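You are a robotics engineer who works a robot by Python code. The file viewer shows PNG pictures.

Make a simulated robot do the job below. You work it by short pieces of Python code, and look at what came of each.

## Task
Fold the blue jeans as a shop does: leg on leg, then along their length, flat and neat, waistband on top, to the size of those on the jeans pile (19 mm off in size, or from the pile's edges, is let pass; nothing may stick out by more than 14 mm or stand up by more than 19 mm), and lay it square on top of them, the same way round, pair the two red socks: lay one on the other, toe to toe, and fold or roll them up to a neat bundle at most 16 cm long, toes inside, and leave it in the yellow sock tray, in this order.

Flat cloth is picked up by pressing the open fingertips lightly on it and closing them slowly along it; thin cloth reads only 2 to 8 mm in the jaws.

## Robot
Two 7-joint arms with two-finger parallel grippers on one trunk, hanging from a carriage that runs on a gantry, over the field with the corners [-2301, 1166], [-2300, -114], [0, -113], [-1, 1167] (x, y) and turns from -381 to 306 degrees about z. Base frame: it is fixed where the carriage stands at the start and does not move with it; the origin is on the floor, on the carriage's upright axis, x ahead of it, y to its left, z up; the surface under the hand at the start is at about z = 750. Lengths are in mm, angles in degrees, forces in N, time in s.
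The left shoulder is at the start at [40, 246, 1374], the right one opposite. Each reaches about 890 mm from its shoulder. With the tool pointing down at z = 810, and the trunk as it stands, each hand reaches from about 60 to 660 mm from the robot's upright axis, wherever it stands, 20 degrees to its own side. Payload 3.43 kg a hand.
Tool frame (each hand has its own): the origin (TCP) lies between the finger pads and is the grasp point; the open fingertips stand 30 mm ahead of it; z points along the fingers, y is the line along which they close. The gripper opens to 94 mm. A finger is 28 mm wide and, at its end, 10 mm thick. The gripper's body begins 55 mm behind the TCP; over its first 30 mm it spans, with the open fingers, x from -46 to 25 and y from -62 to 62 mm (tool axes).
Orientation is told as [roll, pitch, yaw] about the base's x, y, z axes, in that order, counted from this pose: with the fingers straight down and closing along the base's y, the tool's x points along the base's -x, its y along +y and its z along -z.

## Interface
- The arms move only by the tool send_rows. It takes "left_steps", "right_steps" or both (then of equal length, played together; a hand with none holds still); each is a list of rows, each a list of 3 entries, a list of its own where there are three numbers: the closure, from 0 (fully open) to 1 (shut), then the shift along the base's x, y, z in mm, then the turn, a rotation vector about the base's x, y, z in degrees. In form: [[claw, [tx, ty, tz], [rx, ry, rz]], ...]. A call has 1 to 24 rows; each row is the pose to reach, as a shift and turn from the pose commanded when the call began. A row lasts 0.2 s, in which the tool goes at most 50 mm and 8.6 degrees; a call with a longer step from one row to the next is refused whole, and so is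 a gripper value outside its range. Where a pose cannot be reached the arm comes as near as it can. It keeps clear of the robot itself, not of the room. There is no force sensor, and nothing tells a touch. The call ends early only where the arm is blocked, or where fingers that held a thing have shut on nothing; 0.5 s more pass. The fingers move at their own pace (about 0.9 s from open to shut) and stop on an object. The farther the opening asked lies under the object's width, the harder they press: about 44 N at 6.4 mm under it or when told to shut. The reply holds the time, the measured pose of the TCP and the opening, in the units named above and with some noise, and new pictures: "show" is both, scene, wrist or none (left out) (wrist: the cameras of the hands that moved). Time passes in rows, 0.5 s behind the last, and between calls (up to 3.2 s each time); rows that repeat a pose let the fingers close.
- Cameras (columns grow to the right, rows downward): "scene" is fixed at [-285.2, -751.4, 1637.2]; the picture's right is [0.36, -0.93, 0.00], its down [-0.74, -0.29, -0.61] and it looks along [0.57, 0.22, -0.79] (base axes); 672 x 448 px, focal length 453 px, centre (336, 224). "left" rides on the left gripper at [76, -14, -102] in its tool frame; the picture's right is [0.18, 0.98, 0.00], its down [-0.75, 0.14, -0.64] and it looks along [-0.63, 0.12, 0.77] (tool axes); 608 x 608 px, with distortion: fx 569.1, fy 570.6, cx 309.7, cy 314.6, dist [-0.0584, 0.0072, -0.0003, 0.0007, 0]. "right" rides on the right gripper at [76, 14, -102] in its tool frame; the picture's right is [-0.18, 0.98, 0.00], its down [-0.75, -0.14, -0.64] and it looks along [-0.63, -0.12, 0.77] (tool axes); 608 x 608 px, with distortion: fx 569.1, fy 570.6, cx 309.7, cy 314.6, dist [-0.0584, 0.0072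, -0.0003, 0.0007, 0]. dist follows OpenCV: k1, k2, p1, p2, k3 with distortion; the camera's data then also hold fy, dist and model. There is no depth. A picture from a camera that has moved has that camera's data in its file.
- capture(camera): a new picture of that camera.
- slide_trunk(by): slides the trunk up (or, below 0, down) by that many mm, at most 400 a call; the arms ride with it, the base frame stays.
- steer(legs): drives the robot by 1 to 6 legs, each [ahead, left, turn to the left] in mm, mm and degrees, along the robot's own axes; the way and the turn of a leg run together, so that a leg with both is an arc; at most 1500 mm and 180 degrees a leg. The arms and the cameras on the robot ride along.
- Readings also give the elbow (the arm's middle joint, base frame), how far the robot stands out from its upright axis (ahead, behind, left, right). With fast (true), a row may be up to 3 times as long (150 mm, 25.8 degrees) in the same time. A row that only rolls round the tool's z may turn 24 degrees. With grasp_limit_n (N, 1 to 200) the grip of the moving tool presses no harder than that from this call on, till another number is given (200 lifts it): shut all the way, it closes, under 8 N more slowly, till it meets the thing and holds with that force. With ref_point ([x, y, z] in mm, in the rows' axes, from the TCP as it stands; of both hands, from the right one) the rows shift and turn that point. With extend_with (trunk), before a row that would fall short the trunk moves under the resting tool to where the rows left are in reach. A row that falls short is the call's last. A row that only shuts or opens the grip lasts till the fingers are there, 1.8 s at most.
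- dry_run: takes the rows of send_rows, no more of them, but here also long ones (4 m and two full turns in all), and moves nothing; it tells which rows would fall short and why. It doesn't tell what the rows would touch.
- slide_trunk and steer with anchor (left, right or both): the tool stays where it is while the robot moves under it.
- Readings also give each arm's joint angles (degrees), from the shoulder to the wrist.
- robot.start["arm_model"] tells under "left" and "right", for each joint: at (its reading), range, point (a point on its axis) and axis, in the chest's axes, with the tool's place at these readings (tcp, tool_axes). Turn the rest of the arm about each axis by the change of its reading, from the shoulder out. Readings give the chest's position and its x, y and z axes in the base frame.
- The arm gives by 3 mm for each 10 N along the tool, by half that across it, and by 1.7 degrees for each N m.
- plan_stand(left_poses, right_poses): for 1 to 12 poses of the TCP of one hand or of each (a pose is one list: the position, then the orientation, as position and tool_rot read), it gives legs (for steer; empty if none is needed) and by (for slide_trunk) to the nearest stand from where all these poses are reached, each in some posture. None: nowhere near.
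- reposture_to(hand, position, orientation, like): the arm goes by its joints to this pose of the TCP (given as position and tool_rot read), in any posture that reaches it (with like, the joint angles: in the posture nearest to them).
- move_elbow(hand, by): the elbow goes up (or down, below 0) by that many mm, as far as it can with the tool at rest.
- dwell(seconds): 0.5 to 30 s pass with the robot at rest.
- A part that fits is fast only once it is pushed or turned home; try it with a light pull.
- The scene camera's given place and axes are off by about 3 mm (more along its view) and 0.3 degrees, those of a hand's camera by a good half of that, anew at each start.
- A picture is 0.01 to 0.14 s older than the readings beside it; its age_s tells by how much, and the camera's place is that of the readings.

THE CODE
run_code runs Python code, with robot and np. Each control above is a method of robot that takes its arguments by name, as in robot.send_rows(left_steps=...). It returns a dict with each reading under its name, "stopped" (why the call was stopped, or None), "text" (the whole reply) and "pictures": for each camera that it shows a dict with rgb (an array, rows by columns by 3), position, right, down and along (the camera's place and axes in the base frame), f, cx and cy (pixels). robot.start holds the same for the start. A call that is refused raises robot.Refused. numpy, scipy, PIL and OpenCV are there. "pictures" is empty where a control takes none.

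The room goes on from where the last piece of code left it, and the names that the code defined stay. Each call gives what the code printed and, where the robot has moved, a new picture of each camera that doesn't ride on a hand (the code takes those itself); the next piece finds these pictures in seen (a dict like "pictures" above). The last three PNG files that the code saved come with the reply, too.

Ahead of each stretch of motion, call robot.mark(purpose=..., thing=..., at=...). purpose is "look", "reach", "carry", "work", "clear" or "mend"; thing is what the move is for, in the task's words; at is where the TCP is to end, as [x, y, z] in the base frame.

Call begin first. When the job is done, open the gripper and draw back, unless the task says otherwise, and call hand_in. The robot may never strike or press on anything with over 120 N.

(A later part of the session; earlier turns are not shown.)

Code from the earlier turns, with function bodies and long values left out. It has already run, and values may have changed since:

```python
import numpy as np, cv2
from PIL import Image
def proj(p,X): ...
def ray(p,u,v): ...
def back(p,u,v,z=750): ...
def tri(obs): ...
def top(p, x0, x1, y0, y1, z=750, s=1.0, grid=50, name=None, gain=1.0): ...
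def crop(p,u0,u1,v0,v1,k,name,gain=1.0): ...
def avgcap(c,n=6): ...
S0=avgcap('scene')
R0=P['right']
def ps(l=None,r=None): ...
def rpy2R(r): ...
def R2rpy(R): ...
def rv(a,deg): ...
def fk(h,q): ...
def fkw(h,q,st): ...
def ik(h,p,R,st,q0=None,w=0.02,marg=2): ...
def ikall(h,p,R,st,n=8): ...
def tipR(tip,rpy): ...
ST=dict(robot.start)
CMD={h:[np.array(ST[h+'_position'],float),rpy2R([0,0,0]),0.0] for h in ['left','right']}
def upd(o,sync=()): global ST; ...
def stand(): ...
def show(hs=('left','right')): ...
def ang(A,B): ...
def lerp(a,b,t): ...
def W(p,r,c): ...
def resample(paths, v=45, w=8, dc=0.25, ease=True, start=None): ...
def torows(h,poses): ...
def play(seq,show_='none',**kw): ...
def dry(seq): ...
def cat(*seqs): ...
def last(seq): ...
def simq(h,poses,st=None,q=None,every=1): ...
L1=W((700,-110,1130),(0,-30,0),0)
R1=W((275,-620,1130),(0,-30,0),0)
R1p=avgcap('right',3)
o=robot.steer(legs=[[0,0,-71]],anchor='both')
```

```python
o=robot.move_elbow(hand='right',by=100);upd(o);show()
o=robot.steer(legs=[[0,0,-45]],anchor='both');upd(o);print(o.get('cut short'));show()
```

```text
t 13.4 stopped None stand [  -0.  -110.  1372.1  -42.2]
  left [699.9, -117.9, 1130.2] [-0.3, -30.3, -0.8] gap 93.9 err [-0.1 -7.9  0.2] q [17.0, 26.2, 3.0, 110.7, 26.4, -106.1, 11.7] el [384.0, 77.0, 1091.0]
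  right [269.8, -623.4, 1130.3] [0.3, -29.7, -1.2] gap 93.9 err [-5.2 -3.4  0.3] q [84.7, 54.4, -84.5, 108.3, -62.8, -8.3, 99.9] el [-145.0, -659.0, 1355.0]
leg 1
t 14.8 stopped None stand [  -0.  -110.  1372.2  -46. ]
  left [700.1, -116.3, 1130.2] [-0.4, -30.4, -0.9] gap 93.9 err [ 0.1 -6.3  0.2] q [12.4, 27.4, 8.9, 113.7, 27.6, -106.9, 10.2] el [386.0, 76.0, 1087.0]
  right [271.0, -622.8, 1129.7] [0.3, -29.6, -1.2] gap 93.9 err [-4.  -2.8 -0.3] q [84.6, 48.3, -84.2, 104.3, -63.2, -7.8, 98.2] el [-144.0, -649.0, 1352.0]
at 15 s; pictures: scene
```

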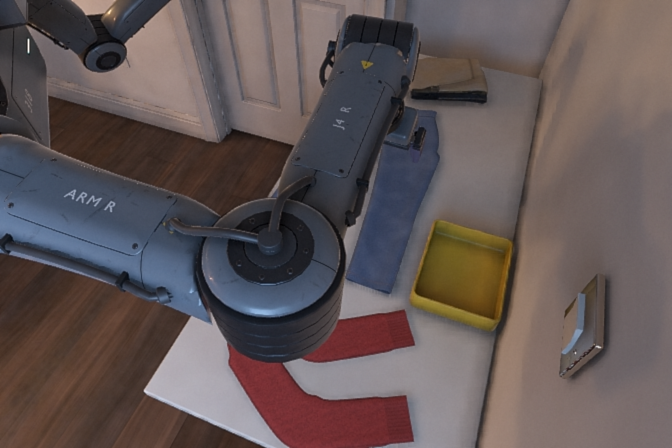

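```python
o=robot.steer(legs=[[0,0,-41]],anchor='right');upd(o,['left','right']);print(o.get('cut short'));show()
```

```text
None
t 21.1 stopped None stand [-1.0000e-01 -1.1010e+02  1.3724e+03 -8.7400e+01]
  left [520.6, -578.2, 1130.2] [-0.4, -30.4, -42.3] gap 93.9 err [0. 0. 0.] q [12.4, 27.4, 8.8, 113.6, 27.6, -106.8, 10.2] el [412.0, -226.0, 1087.0]
  right [266.8, -625.1, 1129.2] [0.2, -29.6, -1.6] gap 93.9 err [0. 0. 0.] q [89.5, -15.1, -91.1, 50.4, -60.9, 10.3, 72.2] el [-112.0, -474.0, 1369.0]
at 21 s; pictures: scene
```

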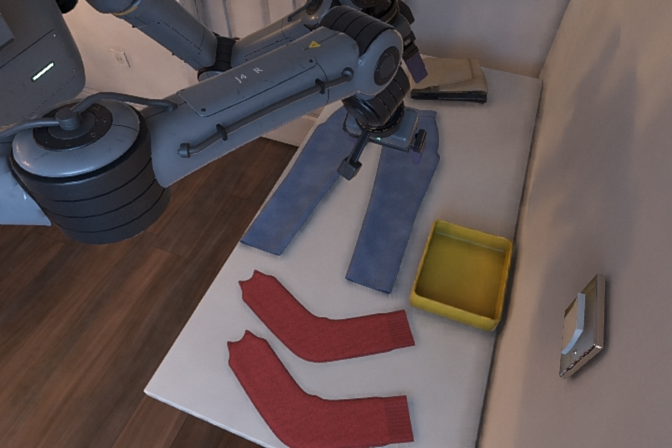

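```python
La=avgcap('left',3)
robot.mark(purpose='reach',thing='blue jeans (hip and hem of the far leg)',at=[785,-645,782])
sq=resample({'left':[W((775,-615,1125),(0,-15,0),0.3)],'right':[W((228,-660,1130),(0,-30,0),0.3)]});o=dry(sq)
if 'every row' in o['text']:
    play(sq);show()
    Lb=avgcap('left',4)
    Image.fromarray(La['rgb']).save('a.png');Image.fromarray(Lb['rgb'][::-1,::-1]).resize((1216,1216),Image.BICUBIC).save('b.png')
    top(Lb,780,1220,-830,-400,z=790,s=2.5,name='c.png',gain=1.2)
```

```text
dry 7 every row is in reach
t 23.5 stopped None stand [  -0.  -110.1 1372.4  -87.4]
  left [775.0, -614.8, 1125.0] [0.3, -15.1, -0.1] gap 65.1 err [0.  0.2 0. ] q [57.2, 39.6, 8.4, 37.5, 22.6, -92.7, 27.3] el [478.0, -362.0, 1259.0]
  right [228.4, -659.9, 1130.2] [0.1, -29.8, -0.2] gap 65.1 err [0.4 0.1 0.2] q [90.0, -11.4, -92.0, 48.2, -61.6, 14.6, 66.2] el [-132.0, -482.0, 1371.0]
at 24 s; pictures: scene, a.png, b.png, c.png
```

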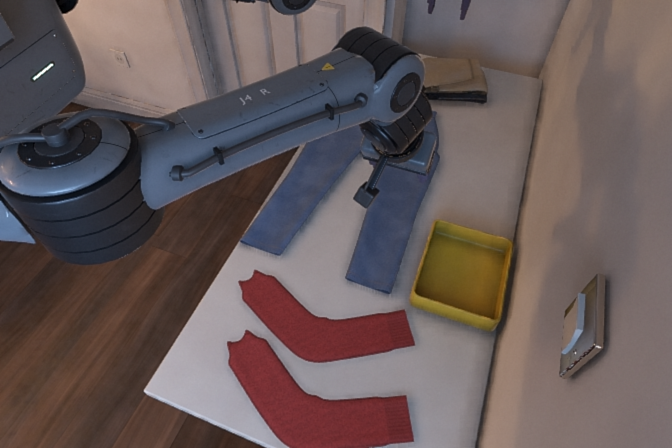

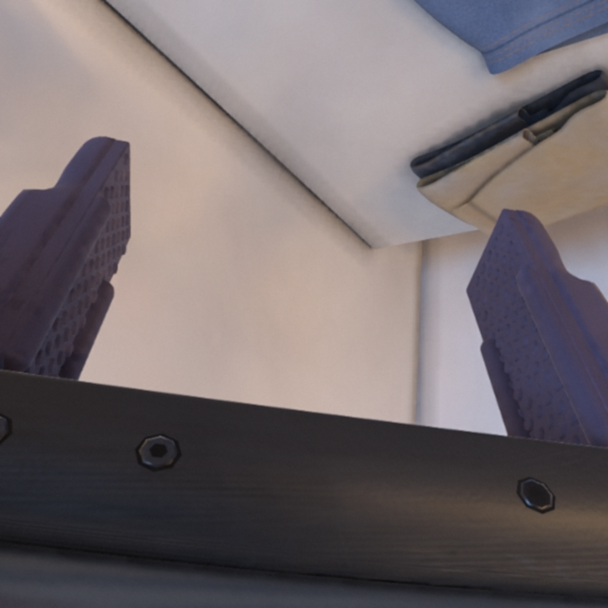

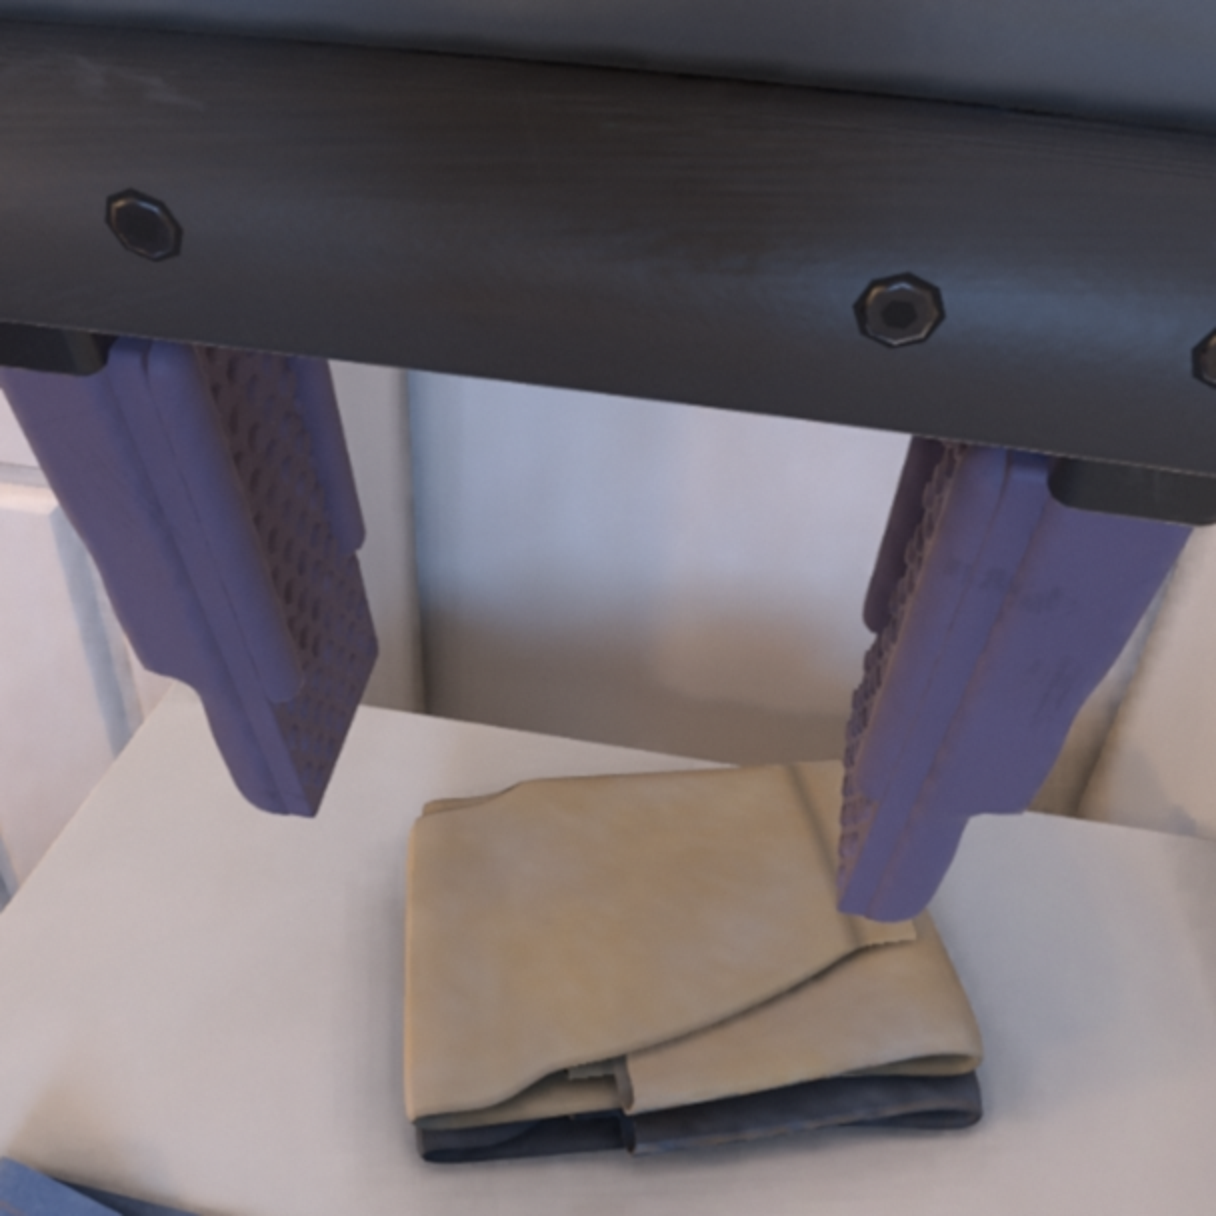

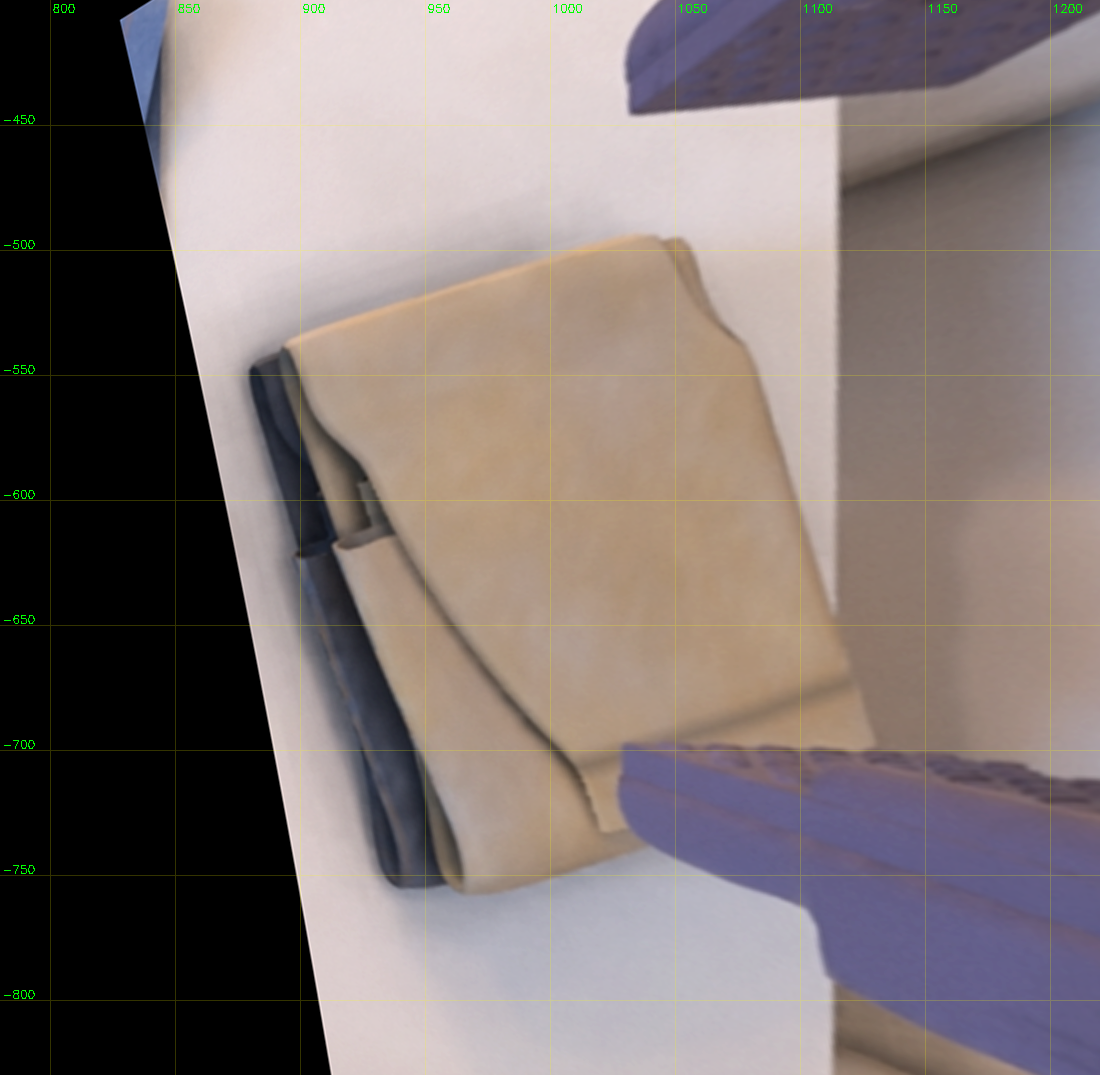

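```python
print('table far corner',tri([(La,371,248),(R1p,211,297)]),tri([(La,371,248),(R1p,211,297),(S0,541,79)]))
print('waist corner',tri([(La,493,73.5),(R1p,342,198.5)]))
print('crotch',tri([(R0,354,328),(R1p,438,99)]))
def tops(pics,x0,x1,y0,y1,z,s,name,gain=1.2):
    ims=[top(p,x0,x1,y0,y1,z=z,s=s,gain=gain) for p in pics]
    Image.fromarray(np.hstack(ims)).save(name)
tops([La,Lb,R1p],800,1160,-800,-460,785,1.6,'a.png')
tops([R0,R1p,La,S0],600,900,-720,-300,752,1.6,'b.png')
for p in (La,R1p,Lb): print([back(p,u,v,750).round(1) for u,v in {id(La):[(371,248),(470,231)],id(R1p):[(211,297),(240,294.5),(500,256)],id(Lb):[(607-178/2,607-682/2),(607-560/2,607-737/2),(607-1150/2,607-830/2)]}[id(p)]])
```

```text
table far corner (array([1167.39926004, -927.17520718,  740.18191544]), [1.0445963323722478, 1.0445963323722365]) (array([1139.08027493, -911.7204978 ,  758.47326461]), [0.546438615404373, 8.029955363427469, 8.341906699456032])
waist corner (array([ 864.0073621 , -632.77190589,  751.73784376]), [0.46999333991596903, 0.4699933399161111])
crotch (array([ 685.46114706, -505.57782235,  753.99855906]), [0.17692169821283532, 0.17692169821262727])
[array([1152.4, -919.2,  750. ]), array([1159. , -756.4,  750. ])]
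[array([1142.7, -918.9,  750. ]), array([1151.9, -863.2,  750. ]), array([1154.6, -366.9,  750. ])]
[array([1151.3, -307.9,  750. ]), array([1156.5, -543.3,  750. ]), array([1154.4, -877. ,  750. ])]
at 24 s; pictures: a.png, b.png
```

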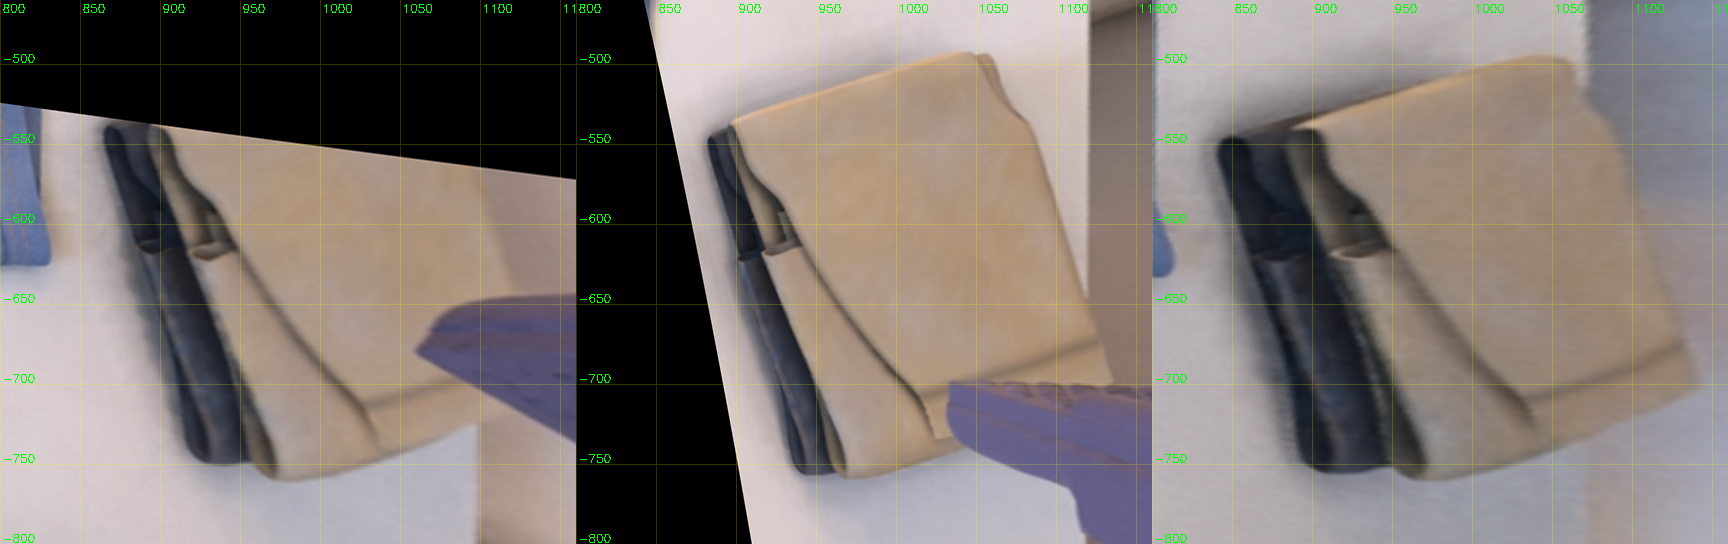

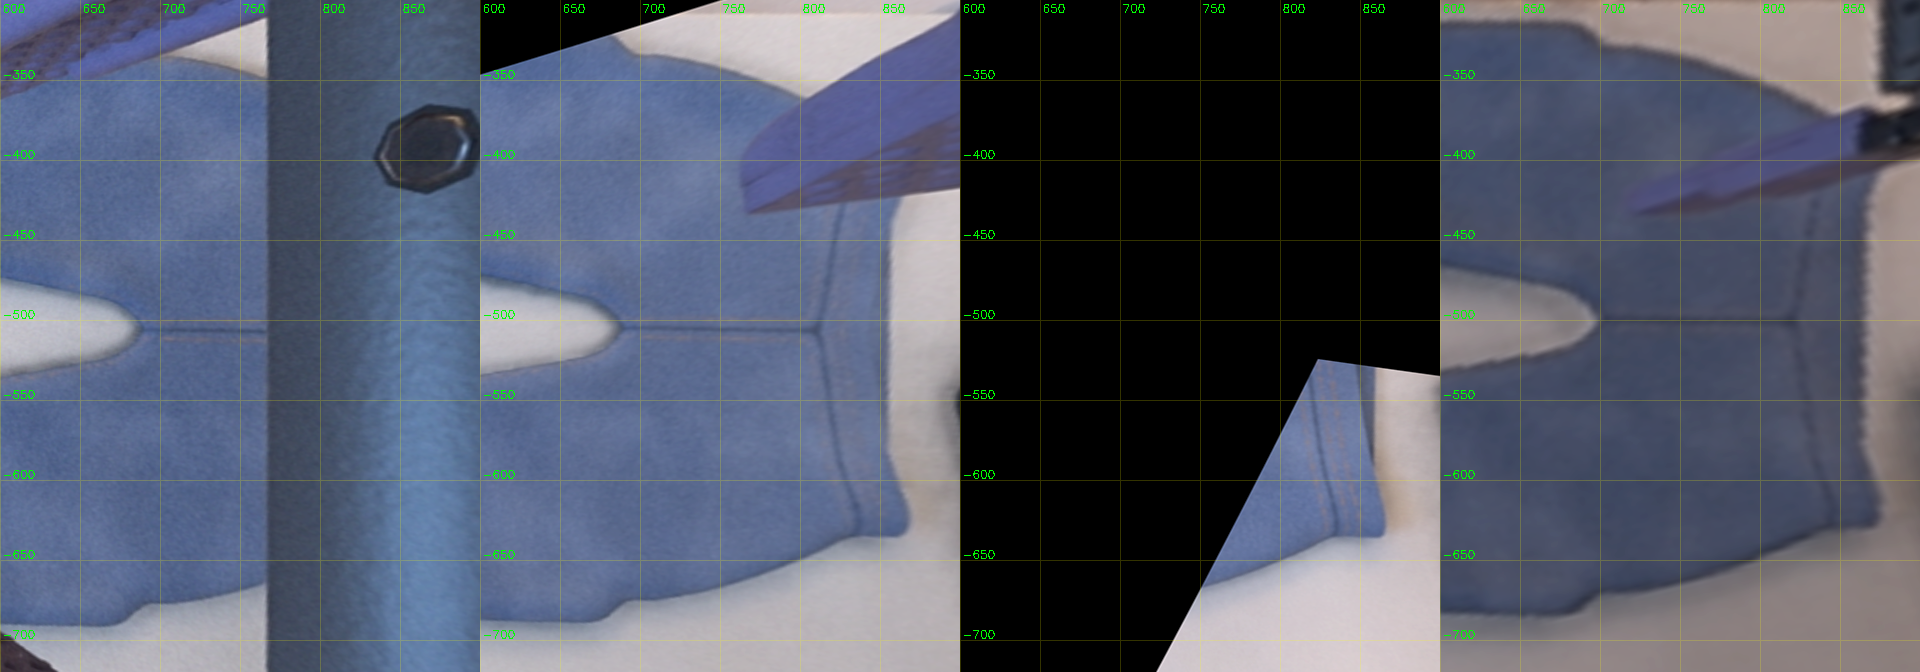

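```python
def slide(by,anchor=None):
    z0=ST['chest position'][2]
    o=robot.slide_trunk(by=by,**({'anchor':anchor} if anchor else {}));upd(o,['left','right']);print(o['stopped'],o.get('cut short'));return o
slide(-270);show()
Lc=avgcap('left',3);Rc=avgcap('right',3)
sq=resample({'left':[W((797,-626,805),(0,-30,0),0.36)],'right':[W((238,-661,805),(0,-30,0),0.36)]},v=30);o=dry(sq)
if 'every row' in o['text']:
    play(sq);show()
    Ld=avgcap('left',3);Rd=avgcap('right',3)
    def fing(p,h):
        im=p['rgb'].copy();pos=np.array(ST[h+'_position']);R=rpy2R(ST[h+'_tool_rot']);g=ST[h+'_finger_gap']/2
        for s in(-1,1):
            pts=proj(p,[pos+R@np.array(a) for a in [(14,s*g,-20),(14,s*g,30),(-14,s*g,30),(-14,s*g,-20)]])
            cv2.polylines(im,[pts.round().astype(np.int32)],False,(0,255,0),1)
        return im
    Image.fromarray(np.hstack([fing(Ld,'left')[::-1,::-1],fing(Rd,'right')[::-1,::-1]])).save('a.png')
    tops([Lc,Ld],740,940,-720,-500,752,3,'b.png');tops([Rc,Rd],180,380,-760,-540,752,3,'c.png')
```

```text
None None
t 27.2 stopped None stand [  -0.  -110.1 1102.6  -87.4]
  left [775.2, -614.9, 855.6] [0.3, -15.1, -0.1] gap 65.1 err [0. 0. 0.] q [57.4, 39.6, 8.3, 37.3, 22.9, -92.6, 27.0] el [478.0, -363.0, 990.0]
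  right [227.7, -659.8, 860.7] [0.1, -29.8, -0.2] gap 65.1 err [0. 0. 0.] q [90.2, -11.1, -92.4, 48.7, -61.3, 14.9, 66.6] el [-133.0, -483.0, 1103.0]
dry 3 every row is in reach
t 28.8 stopped None stand [-1.0000e-01 -1.1010e+02  1.1026e+03 -8.7400e+01]
  left [796.6, -626.2, 804.4] [-0.5, -29.9, 0.3] gap 58.9 err [-0.4 -0.2 -0.6] q [51.3, 37.6, 4.7, 36.4, 25.0, -76.0, 31.5] el [466.0, -357.0, 960.0]
  right [238.4, -661.4, 804.7] [-0.2, -30.4, 0.1] gap 62.0 err [ 0.4 -0.4 -0.3] q [84.9, -14.5, -95.6, 42.4, -56.5, 14.6, 63.1] el [-115.0, -474.0, 1071.0]
at 29 s; pictures: scene, a.png, b.png, c.png
```

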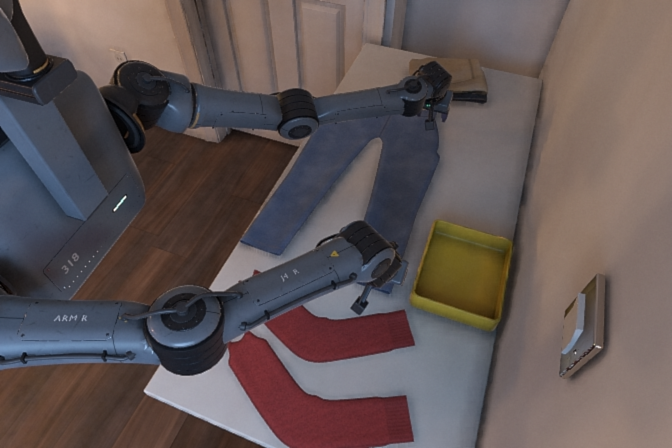

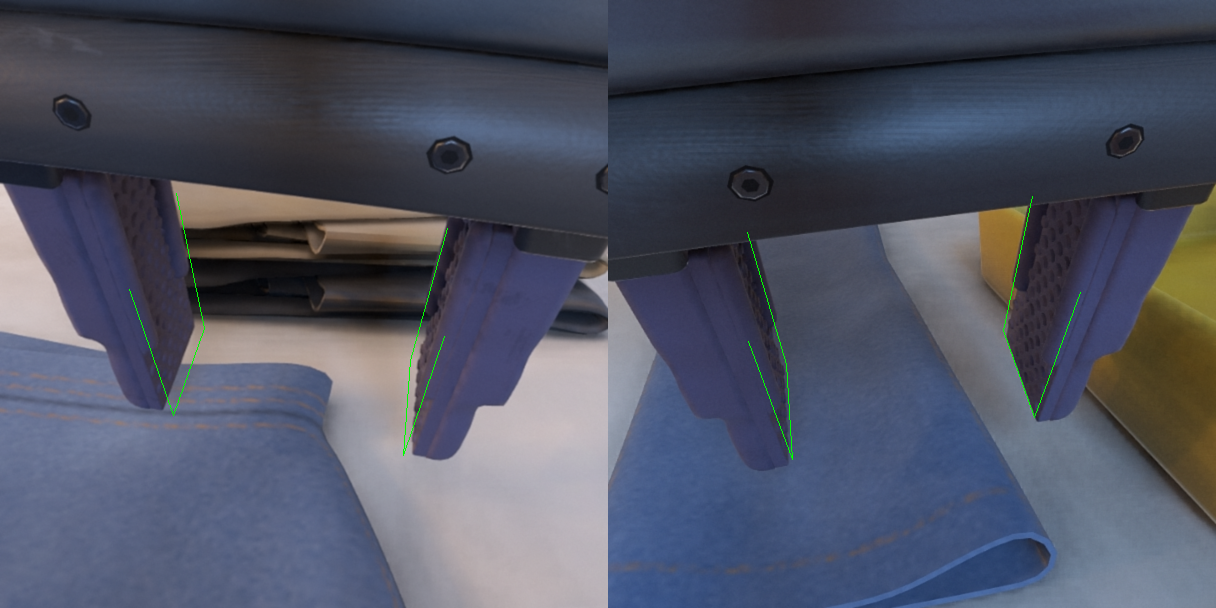

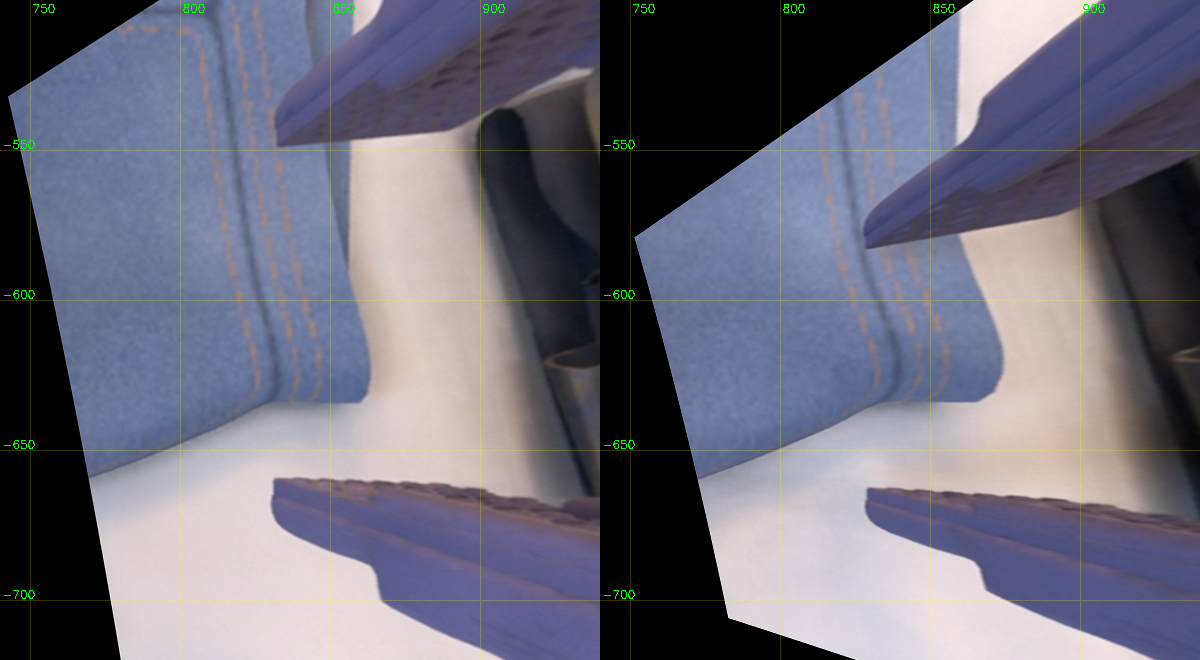

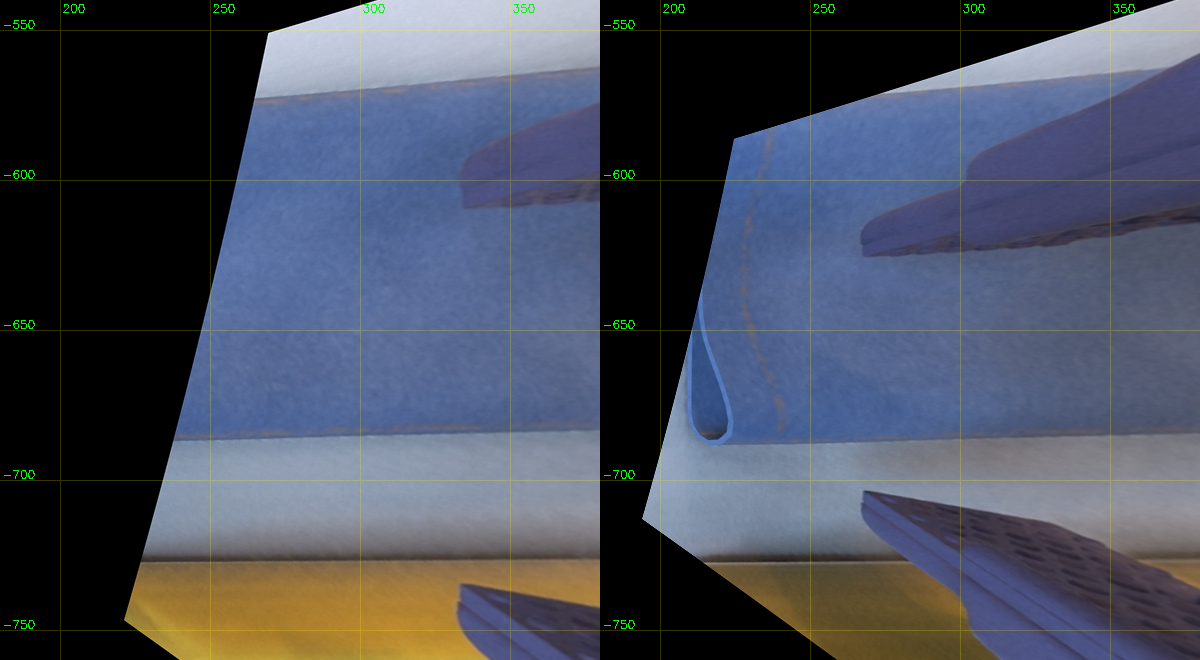

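```python
def wr(hs=('left','right'),name='a.png',n=2):
    ps_=[avgcap(h,n) for h in hs]
    Image.fromarray(np.hstack([p['rgb'][::-1,::-1] for p in ps_])).save(name);return ps_
sq=resample({'left':[W((797,-625,782),(0,-30,0),0.36)],'right':[W((236,-661,782),(0,-30,0),0.36)]},v=8)
play(sq);show();_=wr()
```

```text
t 30.3 stopped None stand [ 6.0000e-01 -1.1070e+02  1.1027e+03 -8.7400e+01]
  left [796.9, -625.9, 784.9] [-0.2, -29.9, 0.3] gap 59.2 err [-0.1 -0.9  2.9] q [51.2, 36.9, 5.1, 33.5, 24.4, -73.2, 32.6] el [464.0, -359.0, 958.0]
  right [237.2, -661.6, 785.0] [0.4, -30.4, 0.0] gap 58.9 err [ 1.2 -0.6  3. ] q [83.0, -15.1, -96.8, 40.3, -55.4, 15.2, 61.7] el [-112.0, -472.0, 1060.0]
at 30 s; pictures: scene, a.png
```

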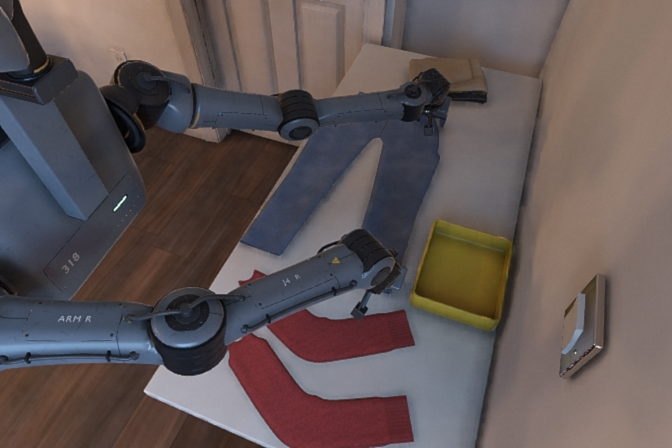

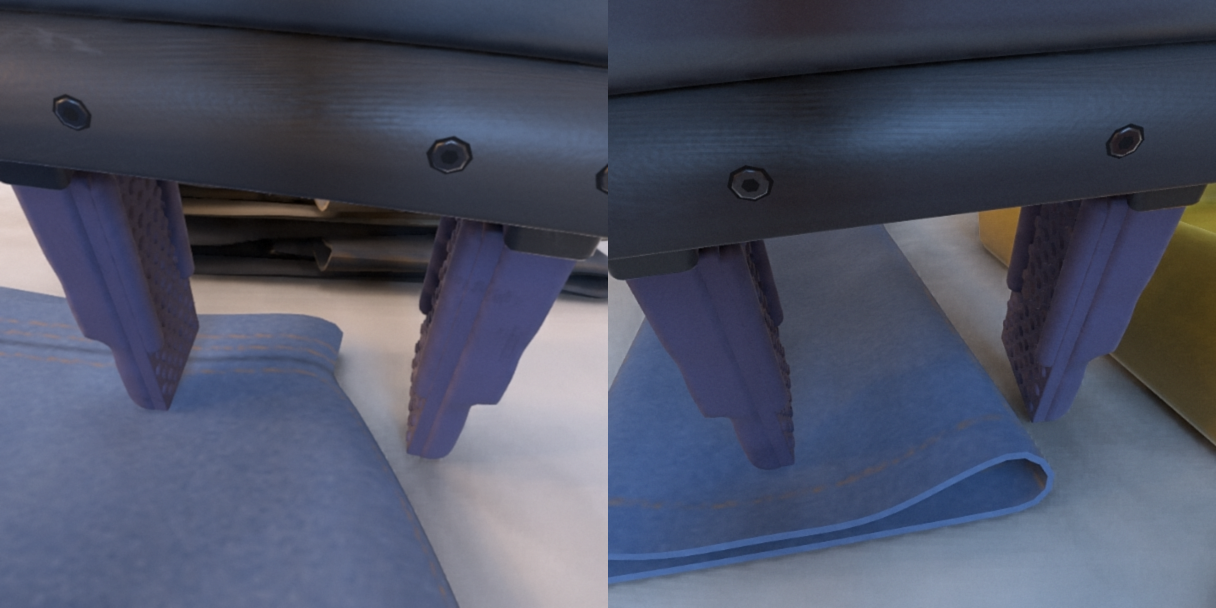

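```python
sq=resample({'left':[W((797,-600,783.3),(0,-30,0),1)],'right':[W((236,-636,783.3),(0,-30,0),1)]},dc=0.08,ease=False)
sq=cat(sq,{h:[sq[h][-1]]*2 for h in sq})
play(sq);show();_=wr()
```

```text
t 32.3 stopped None stand [ 5.0000e-01 -1.1110e+02  1.1026e+03 -8.7400e+01]
  left [796.9, -602.9, 785.2] [-0.5, -30.1, -0.1] gap 6.5 err [-0.1 -2.9  1.9] q [43.1, 37.1, 9.7, 44.5, 27.1, -77.4, 28.7] el [465.0, -334.0, 929.0]
  right [237.7, -638.1, 785.6] [-0.4, -30.4, 0.5] gap 7.1 err [ 1.7 -2.1  2.3] q [81.9, -10.7, -94.0, 51.4, -55.5, 8.2, 65.2] el [-136.0, -480.0, 1054.0]
at 32 s; pictures: scene, a.png
```

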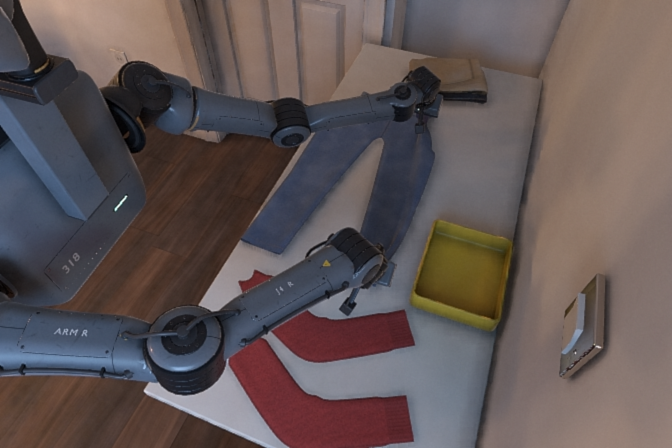

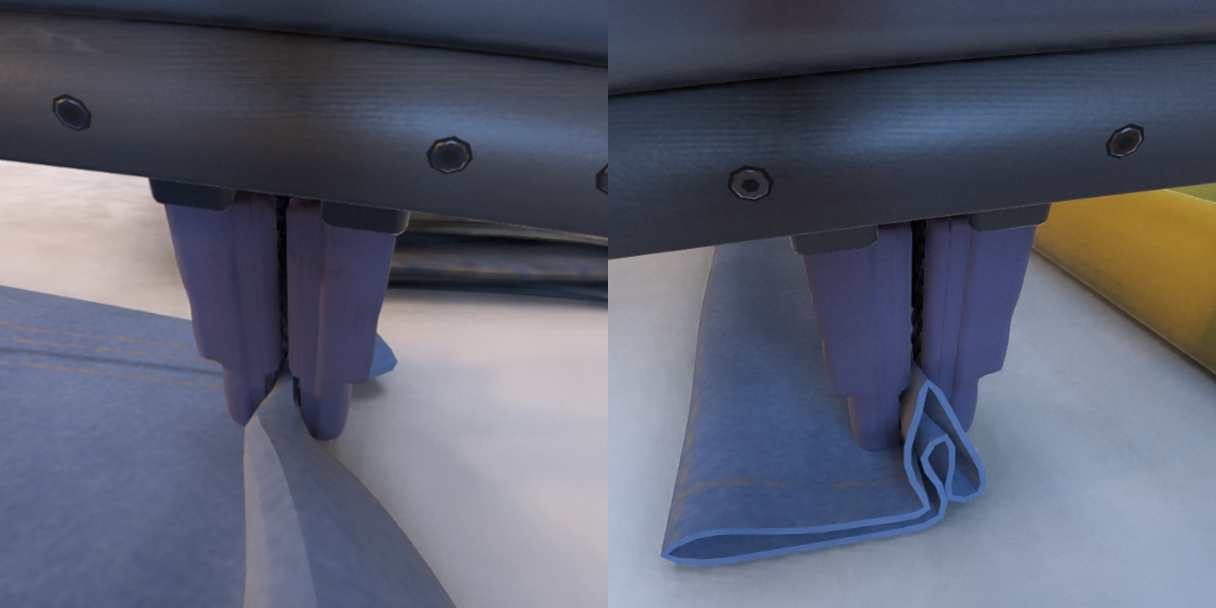

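```python
TIP=np.array([14,0,30.])
def Wt(tip,R,c,off=TIP): return [np.array(tip,float)-R@off,R,float(c)]
def tipof(h,off=TIP): return np.array(ST[h+'_position'])+rpy2R(ST[h+'_tool_rot'])@off
print(tipof('left'),tipof('right'))
def arcL(t):
    a=np.radians(t);f=t/180
    return Wt((800,-506-94*np.cos(a),752+88*np.sin(a)+14*f),rv([1,0,0],-50*f)@rpy2R((0,-30+15*f,0)),1)
def arcR(t):
    a=np.radians(t);f=t/180
    return Wt((238-2*min(1,3*f),-497.5-138*np.cos(a),752+110*np.sin(a)+14*f),rv([1,0,0],-20*f)@rpy2R((0,-30,0)),1)
ts=np.arange(10,181,10)
full=resample({'left':[arcL(t) for t in ts],'right':[arcR(t) for t in ts]},v=25);dry(full)
for h in full: simq(h,full[h],every=4)
robot.mark(purpose='work',thing='blue jeans: leg on leg',at=arcL(180)[0].tolist())
ts=np.arange(10,101,10)
play(resample({'left':[arcL(t) for t in ts],'right':[arcR(t) for t in ts]},v=25));show();_=wr()
def sc(name='s.png',box=(200,520,30,340),k=3,gain=1.3,n=4):
    p=avgcap('scene',n);crop(p,*box,k,name,gain);return p
S=sc()
```

```text
[ 799.83216796 -603.16691407  752.22529533] [ 240.80716102 -638.28233     752.64074779]
dry 18 every row is in reach
left 0 [ 797. -598.  793.] 0.0 0.0 [ 42.  37.  11.  47.  28. -79.  28.] [ 467. -331.  925.]
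left 4 [ 799. -560.  854.] 0.0 0.0 [ 34.  35.  29.  68.  29. -87.  20.] [ 463. -304.  896.]
left 8 [ 801. -495.  877.] 0.0 0.0 [ 31.  29.  48.  83.  27. -92.  10.] [ 440. -297.  869.]
left 12 [ 803. -430.  858.] 0.0 0.0 [ 36.  22.  69.  90.  22. -94.  -3.] [ 411. -320.  864.]
left 16 [ 805. -389.  797.] 0.0 0.0 [ 47.  21.  93.  87.  16. -95. -20.] [ 410. -354.  894.]
left 17 [ 806. -387.  787.] 0.0 0.0 [ 48.  22.  96.  85.  15. -95. -22.] [ 413. -356.  898.]
right 0 [ 235. -634.  795.] 0.0 0.0 [ 83. -10. -93.  54. -57.   7.  67.] [-142. -484. 1059.]
right 4 [ 233. -584.  872.] 0.0 0.0 [ 88.  -3. -87.  76. -62.  -3.  79.] [-177. -496. 1093.]
right 8 [ 233. -496.  901.] 0.0 0.0 [ 90.  -3. -85.  95. -67. -13.  95.] [-181. -497. 1106.]
right 12 [ 233. -405.  881.] 0.0 0.0 [ 90.  -8. -88. 108. -71. -25. 111.] [-149. -489. 1102.]
right 16 [ 233. -350.  809.] 0.0 0.0 [ 85. -16. -99. 111. -69. -39. 117.] [-108. -472. 1071.]
right 17 [ 233. -348.  797.] 0.0 0.0 [  84.  -16. -101.  110.  -67.  -41.  117.] [-105. -471. 1065.]
t 35.0 stopped None stand [-3.0000e-01 -1.1010e+02  1.1043e+03 -8.7400e+01]
  left [800.9, -474.4, 874.8] [-29.7, -19.1, 10.4] gap 4.0 err [-1.  -0.1 -0.9] q [31.8, 26.3, 54.6, 86.0, 25.1, -92.7, 6.5] el [428.0, -300.0, 865.0]
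  right [233.7, -467.0, 899.6] [-13.1, -29.5, 6.7] gap 6.8 err [ 0.6  0.2 -0.9] q [90.1, -3.8, -85.4, 100.1, -67.5, -17.0, 99.3] el [-176.0, -494.0, 1107.0]
at 35 s; pictures: scene, a.png, s.png
```

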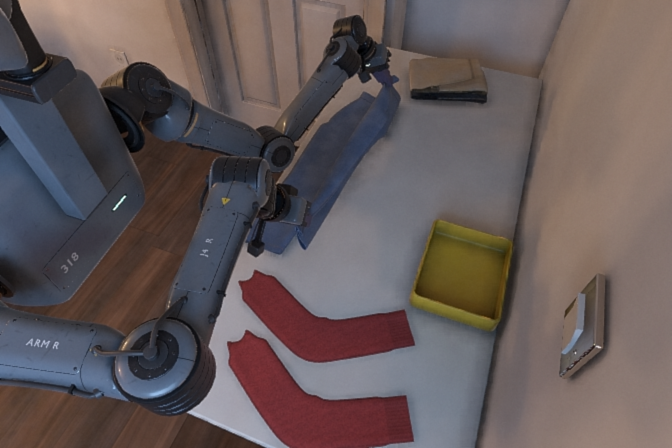

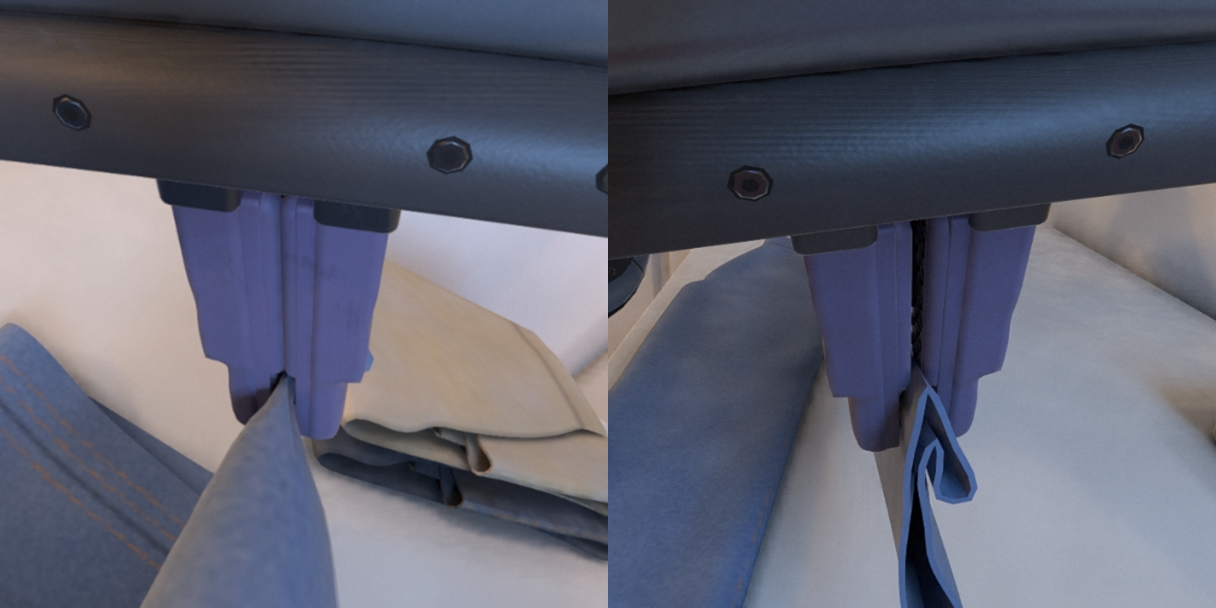

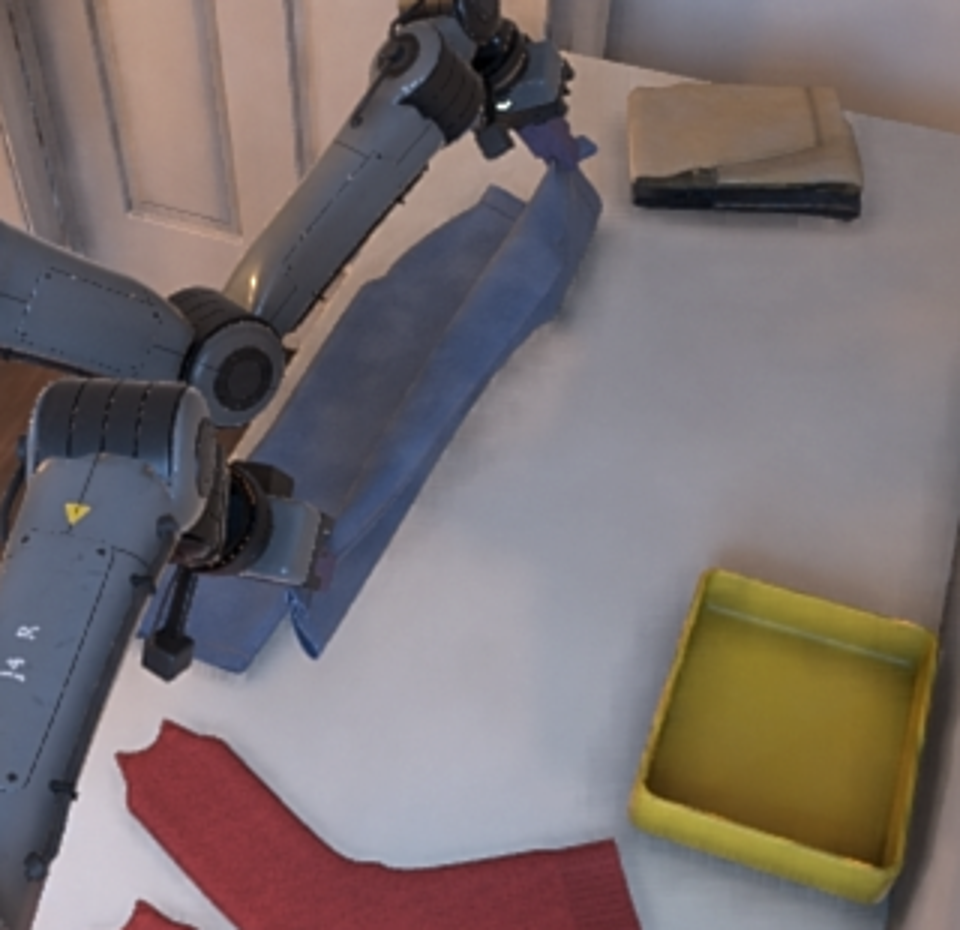

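```python
ts=np.arange(110,181,10)
play(resample({'left':[arcL(t) for t in ts],'right':[arcR(t) for t in ts]},v=22));show();Lp,Rp=wr()
S=sc()
top(S,150,950,-620,-260,z=758,s=1.8,name='t.png',gain=1.4);
```

```text
t 37.7 stopped None stand [   0.  -110.1 1103.5  -87.4]
  left [805.7, -386.8, 786.6] [-51.1, -9.6, 11.6] gap 4.0 err [-0.1  0.2 -0.4] q [48.4, 21.9, 96.6, 85.1, 13.9, -94.3, -21.7] el [413.0, -356.0, 900.0]
  right [233.7, -348.6, 796.3] [-22.7, -28.3, 11.4] gap 6.8 err [ 0.6 -0.4 -0.7] q [83.7, -15.7, -101.2, 110.1, -66.4, -41.4, 115.3] el [-109.0, -471.0, 1063.0]
at 38 s; pictures: scene, a.png, s.png, t.png
```

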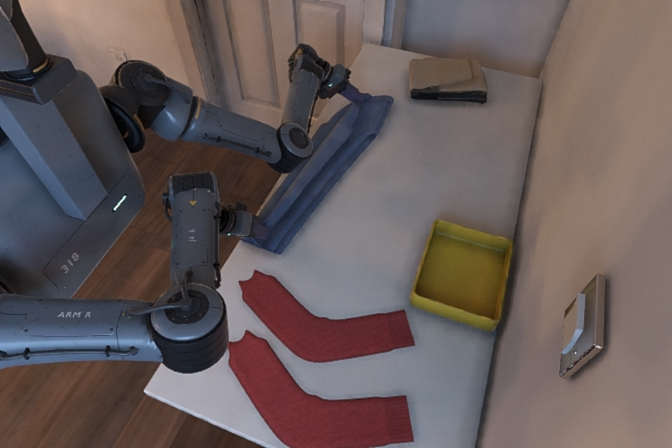

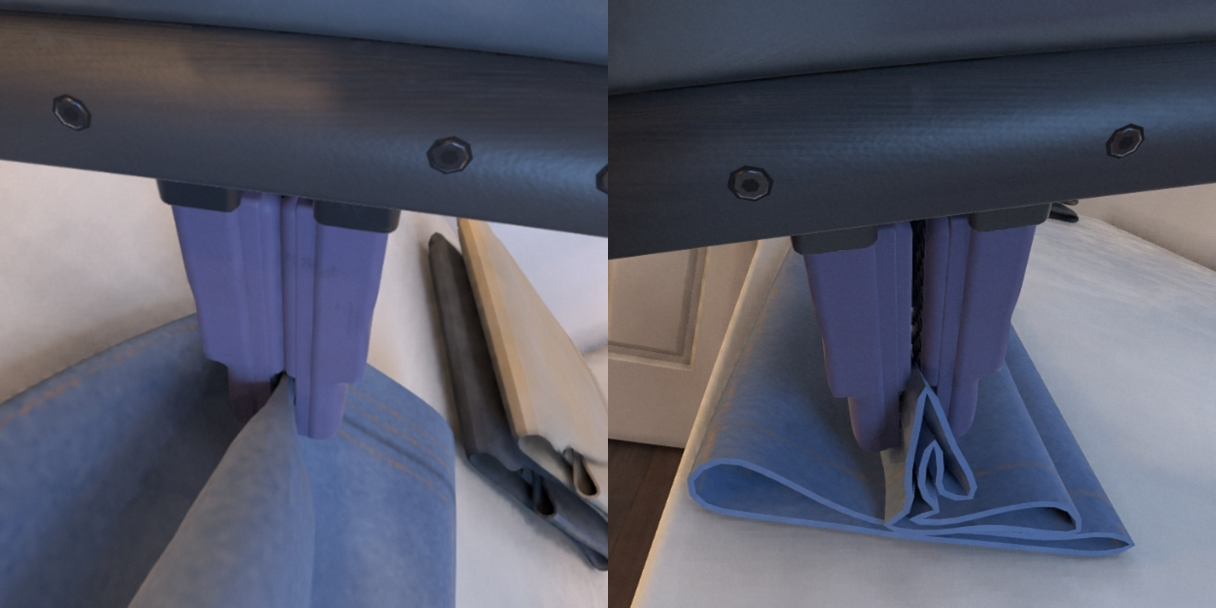

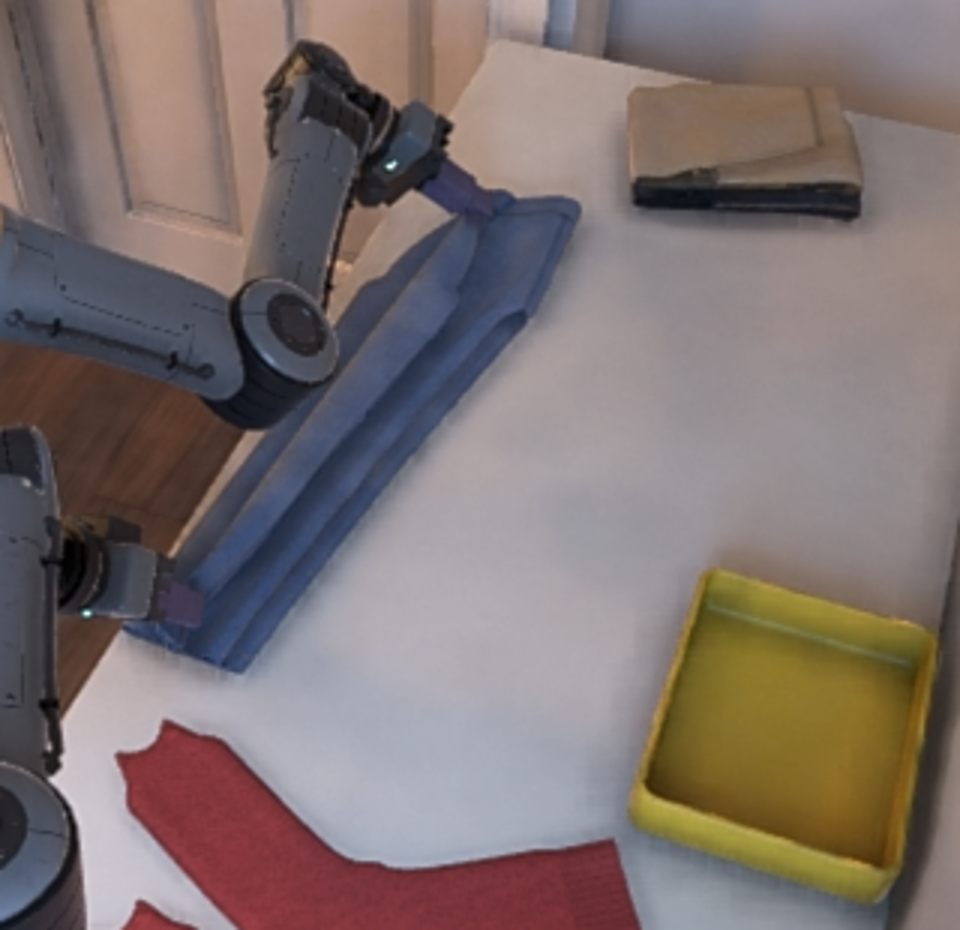

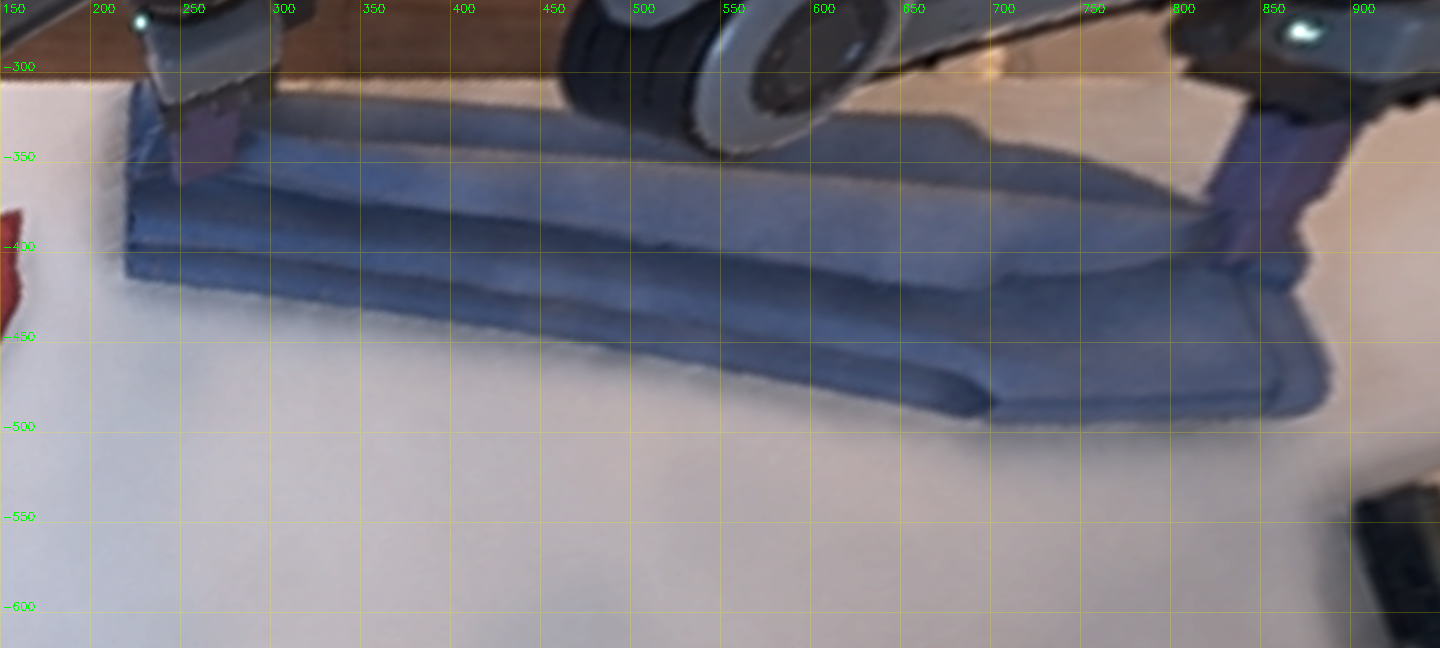

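```python
def sh(w,d,c=None,R=None): return [w[0]+np.array(d,float),w[1] if R is None else R,w[2] if c is None else c]
l,r=CMD['left'],CMD['right']
play(resample({'left':[sh(l,(0,-6,6)),sh(l,(0,-10,0))],'right':[sh(r,(0,-9,9)),sh(r,(0,-14,-1))]},v=10));show();Lp,Rp=wr()
S=sc()
top(S,150,950,-620,-260,z=758,s=1.8,name='t.png',gain=1.4);
```

```text
t 39.5 stopped None stand [   0.  -109.9 1103.5  -87.4]
  left [805.3, -396.6, 787.1] [-51.1, -9.6, 11.5] gap 4.0 err [-0.5  0.4  0.1] q [48.8, 21.4, 95.7, 84.7, 14.1, -93.3, -21.1] el [410.0, -359.0, 901.0]
  right [233.7, -362.2, 796.0] [-22.6, -28.3, 11.4] gap 6.8 err [0.6 0.  0. ] q [83.7, -13.9, -101.0, 109.3, -64.6, -40.5, 112.1] el [-119.0, -475.0, 1062.0]
at 40 s; pictures: scene, a.png, s.png, t.png
```

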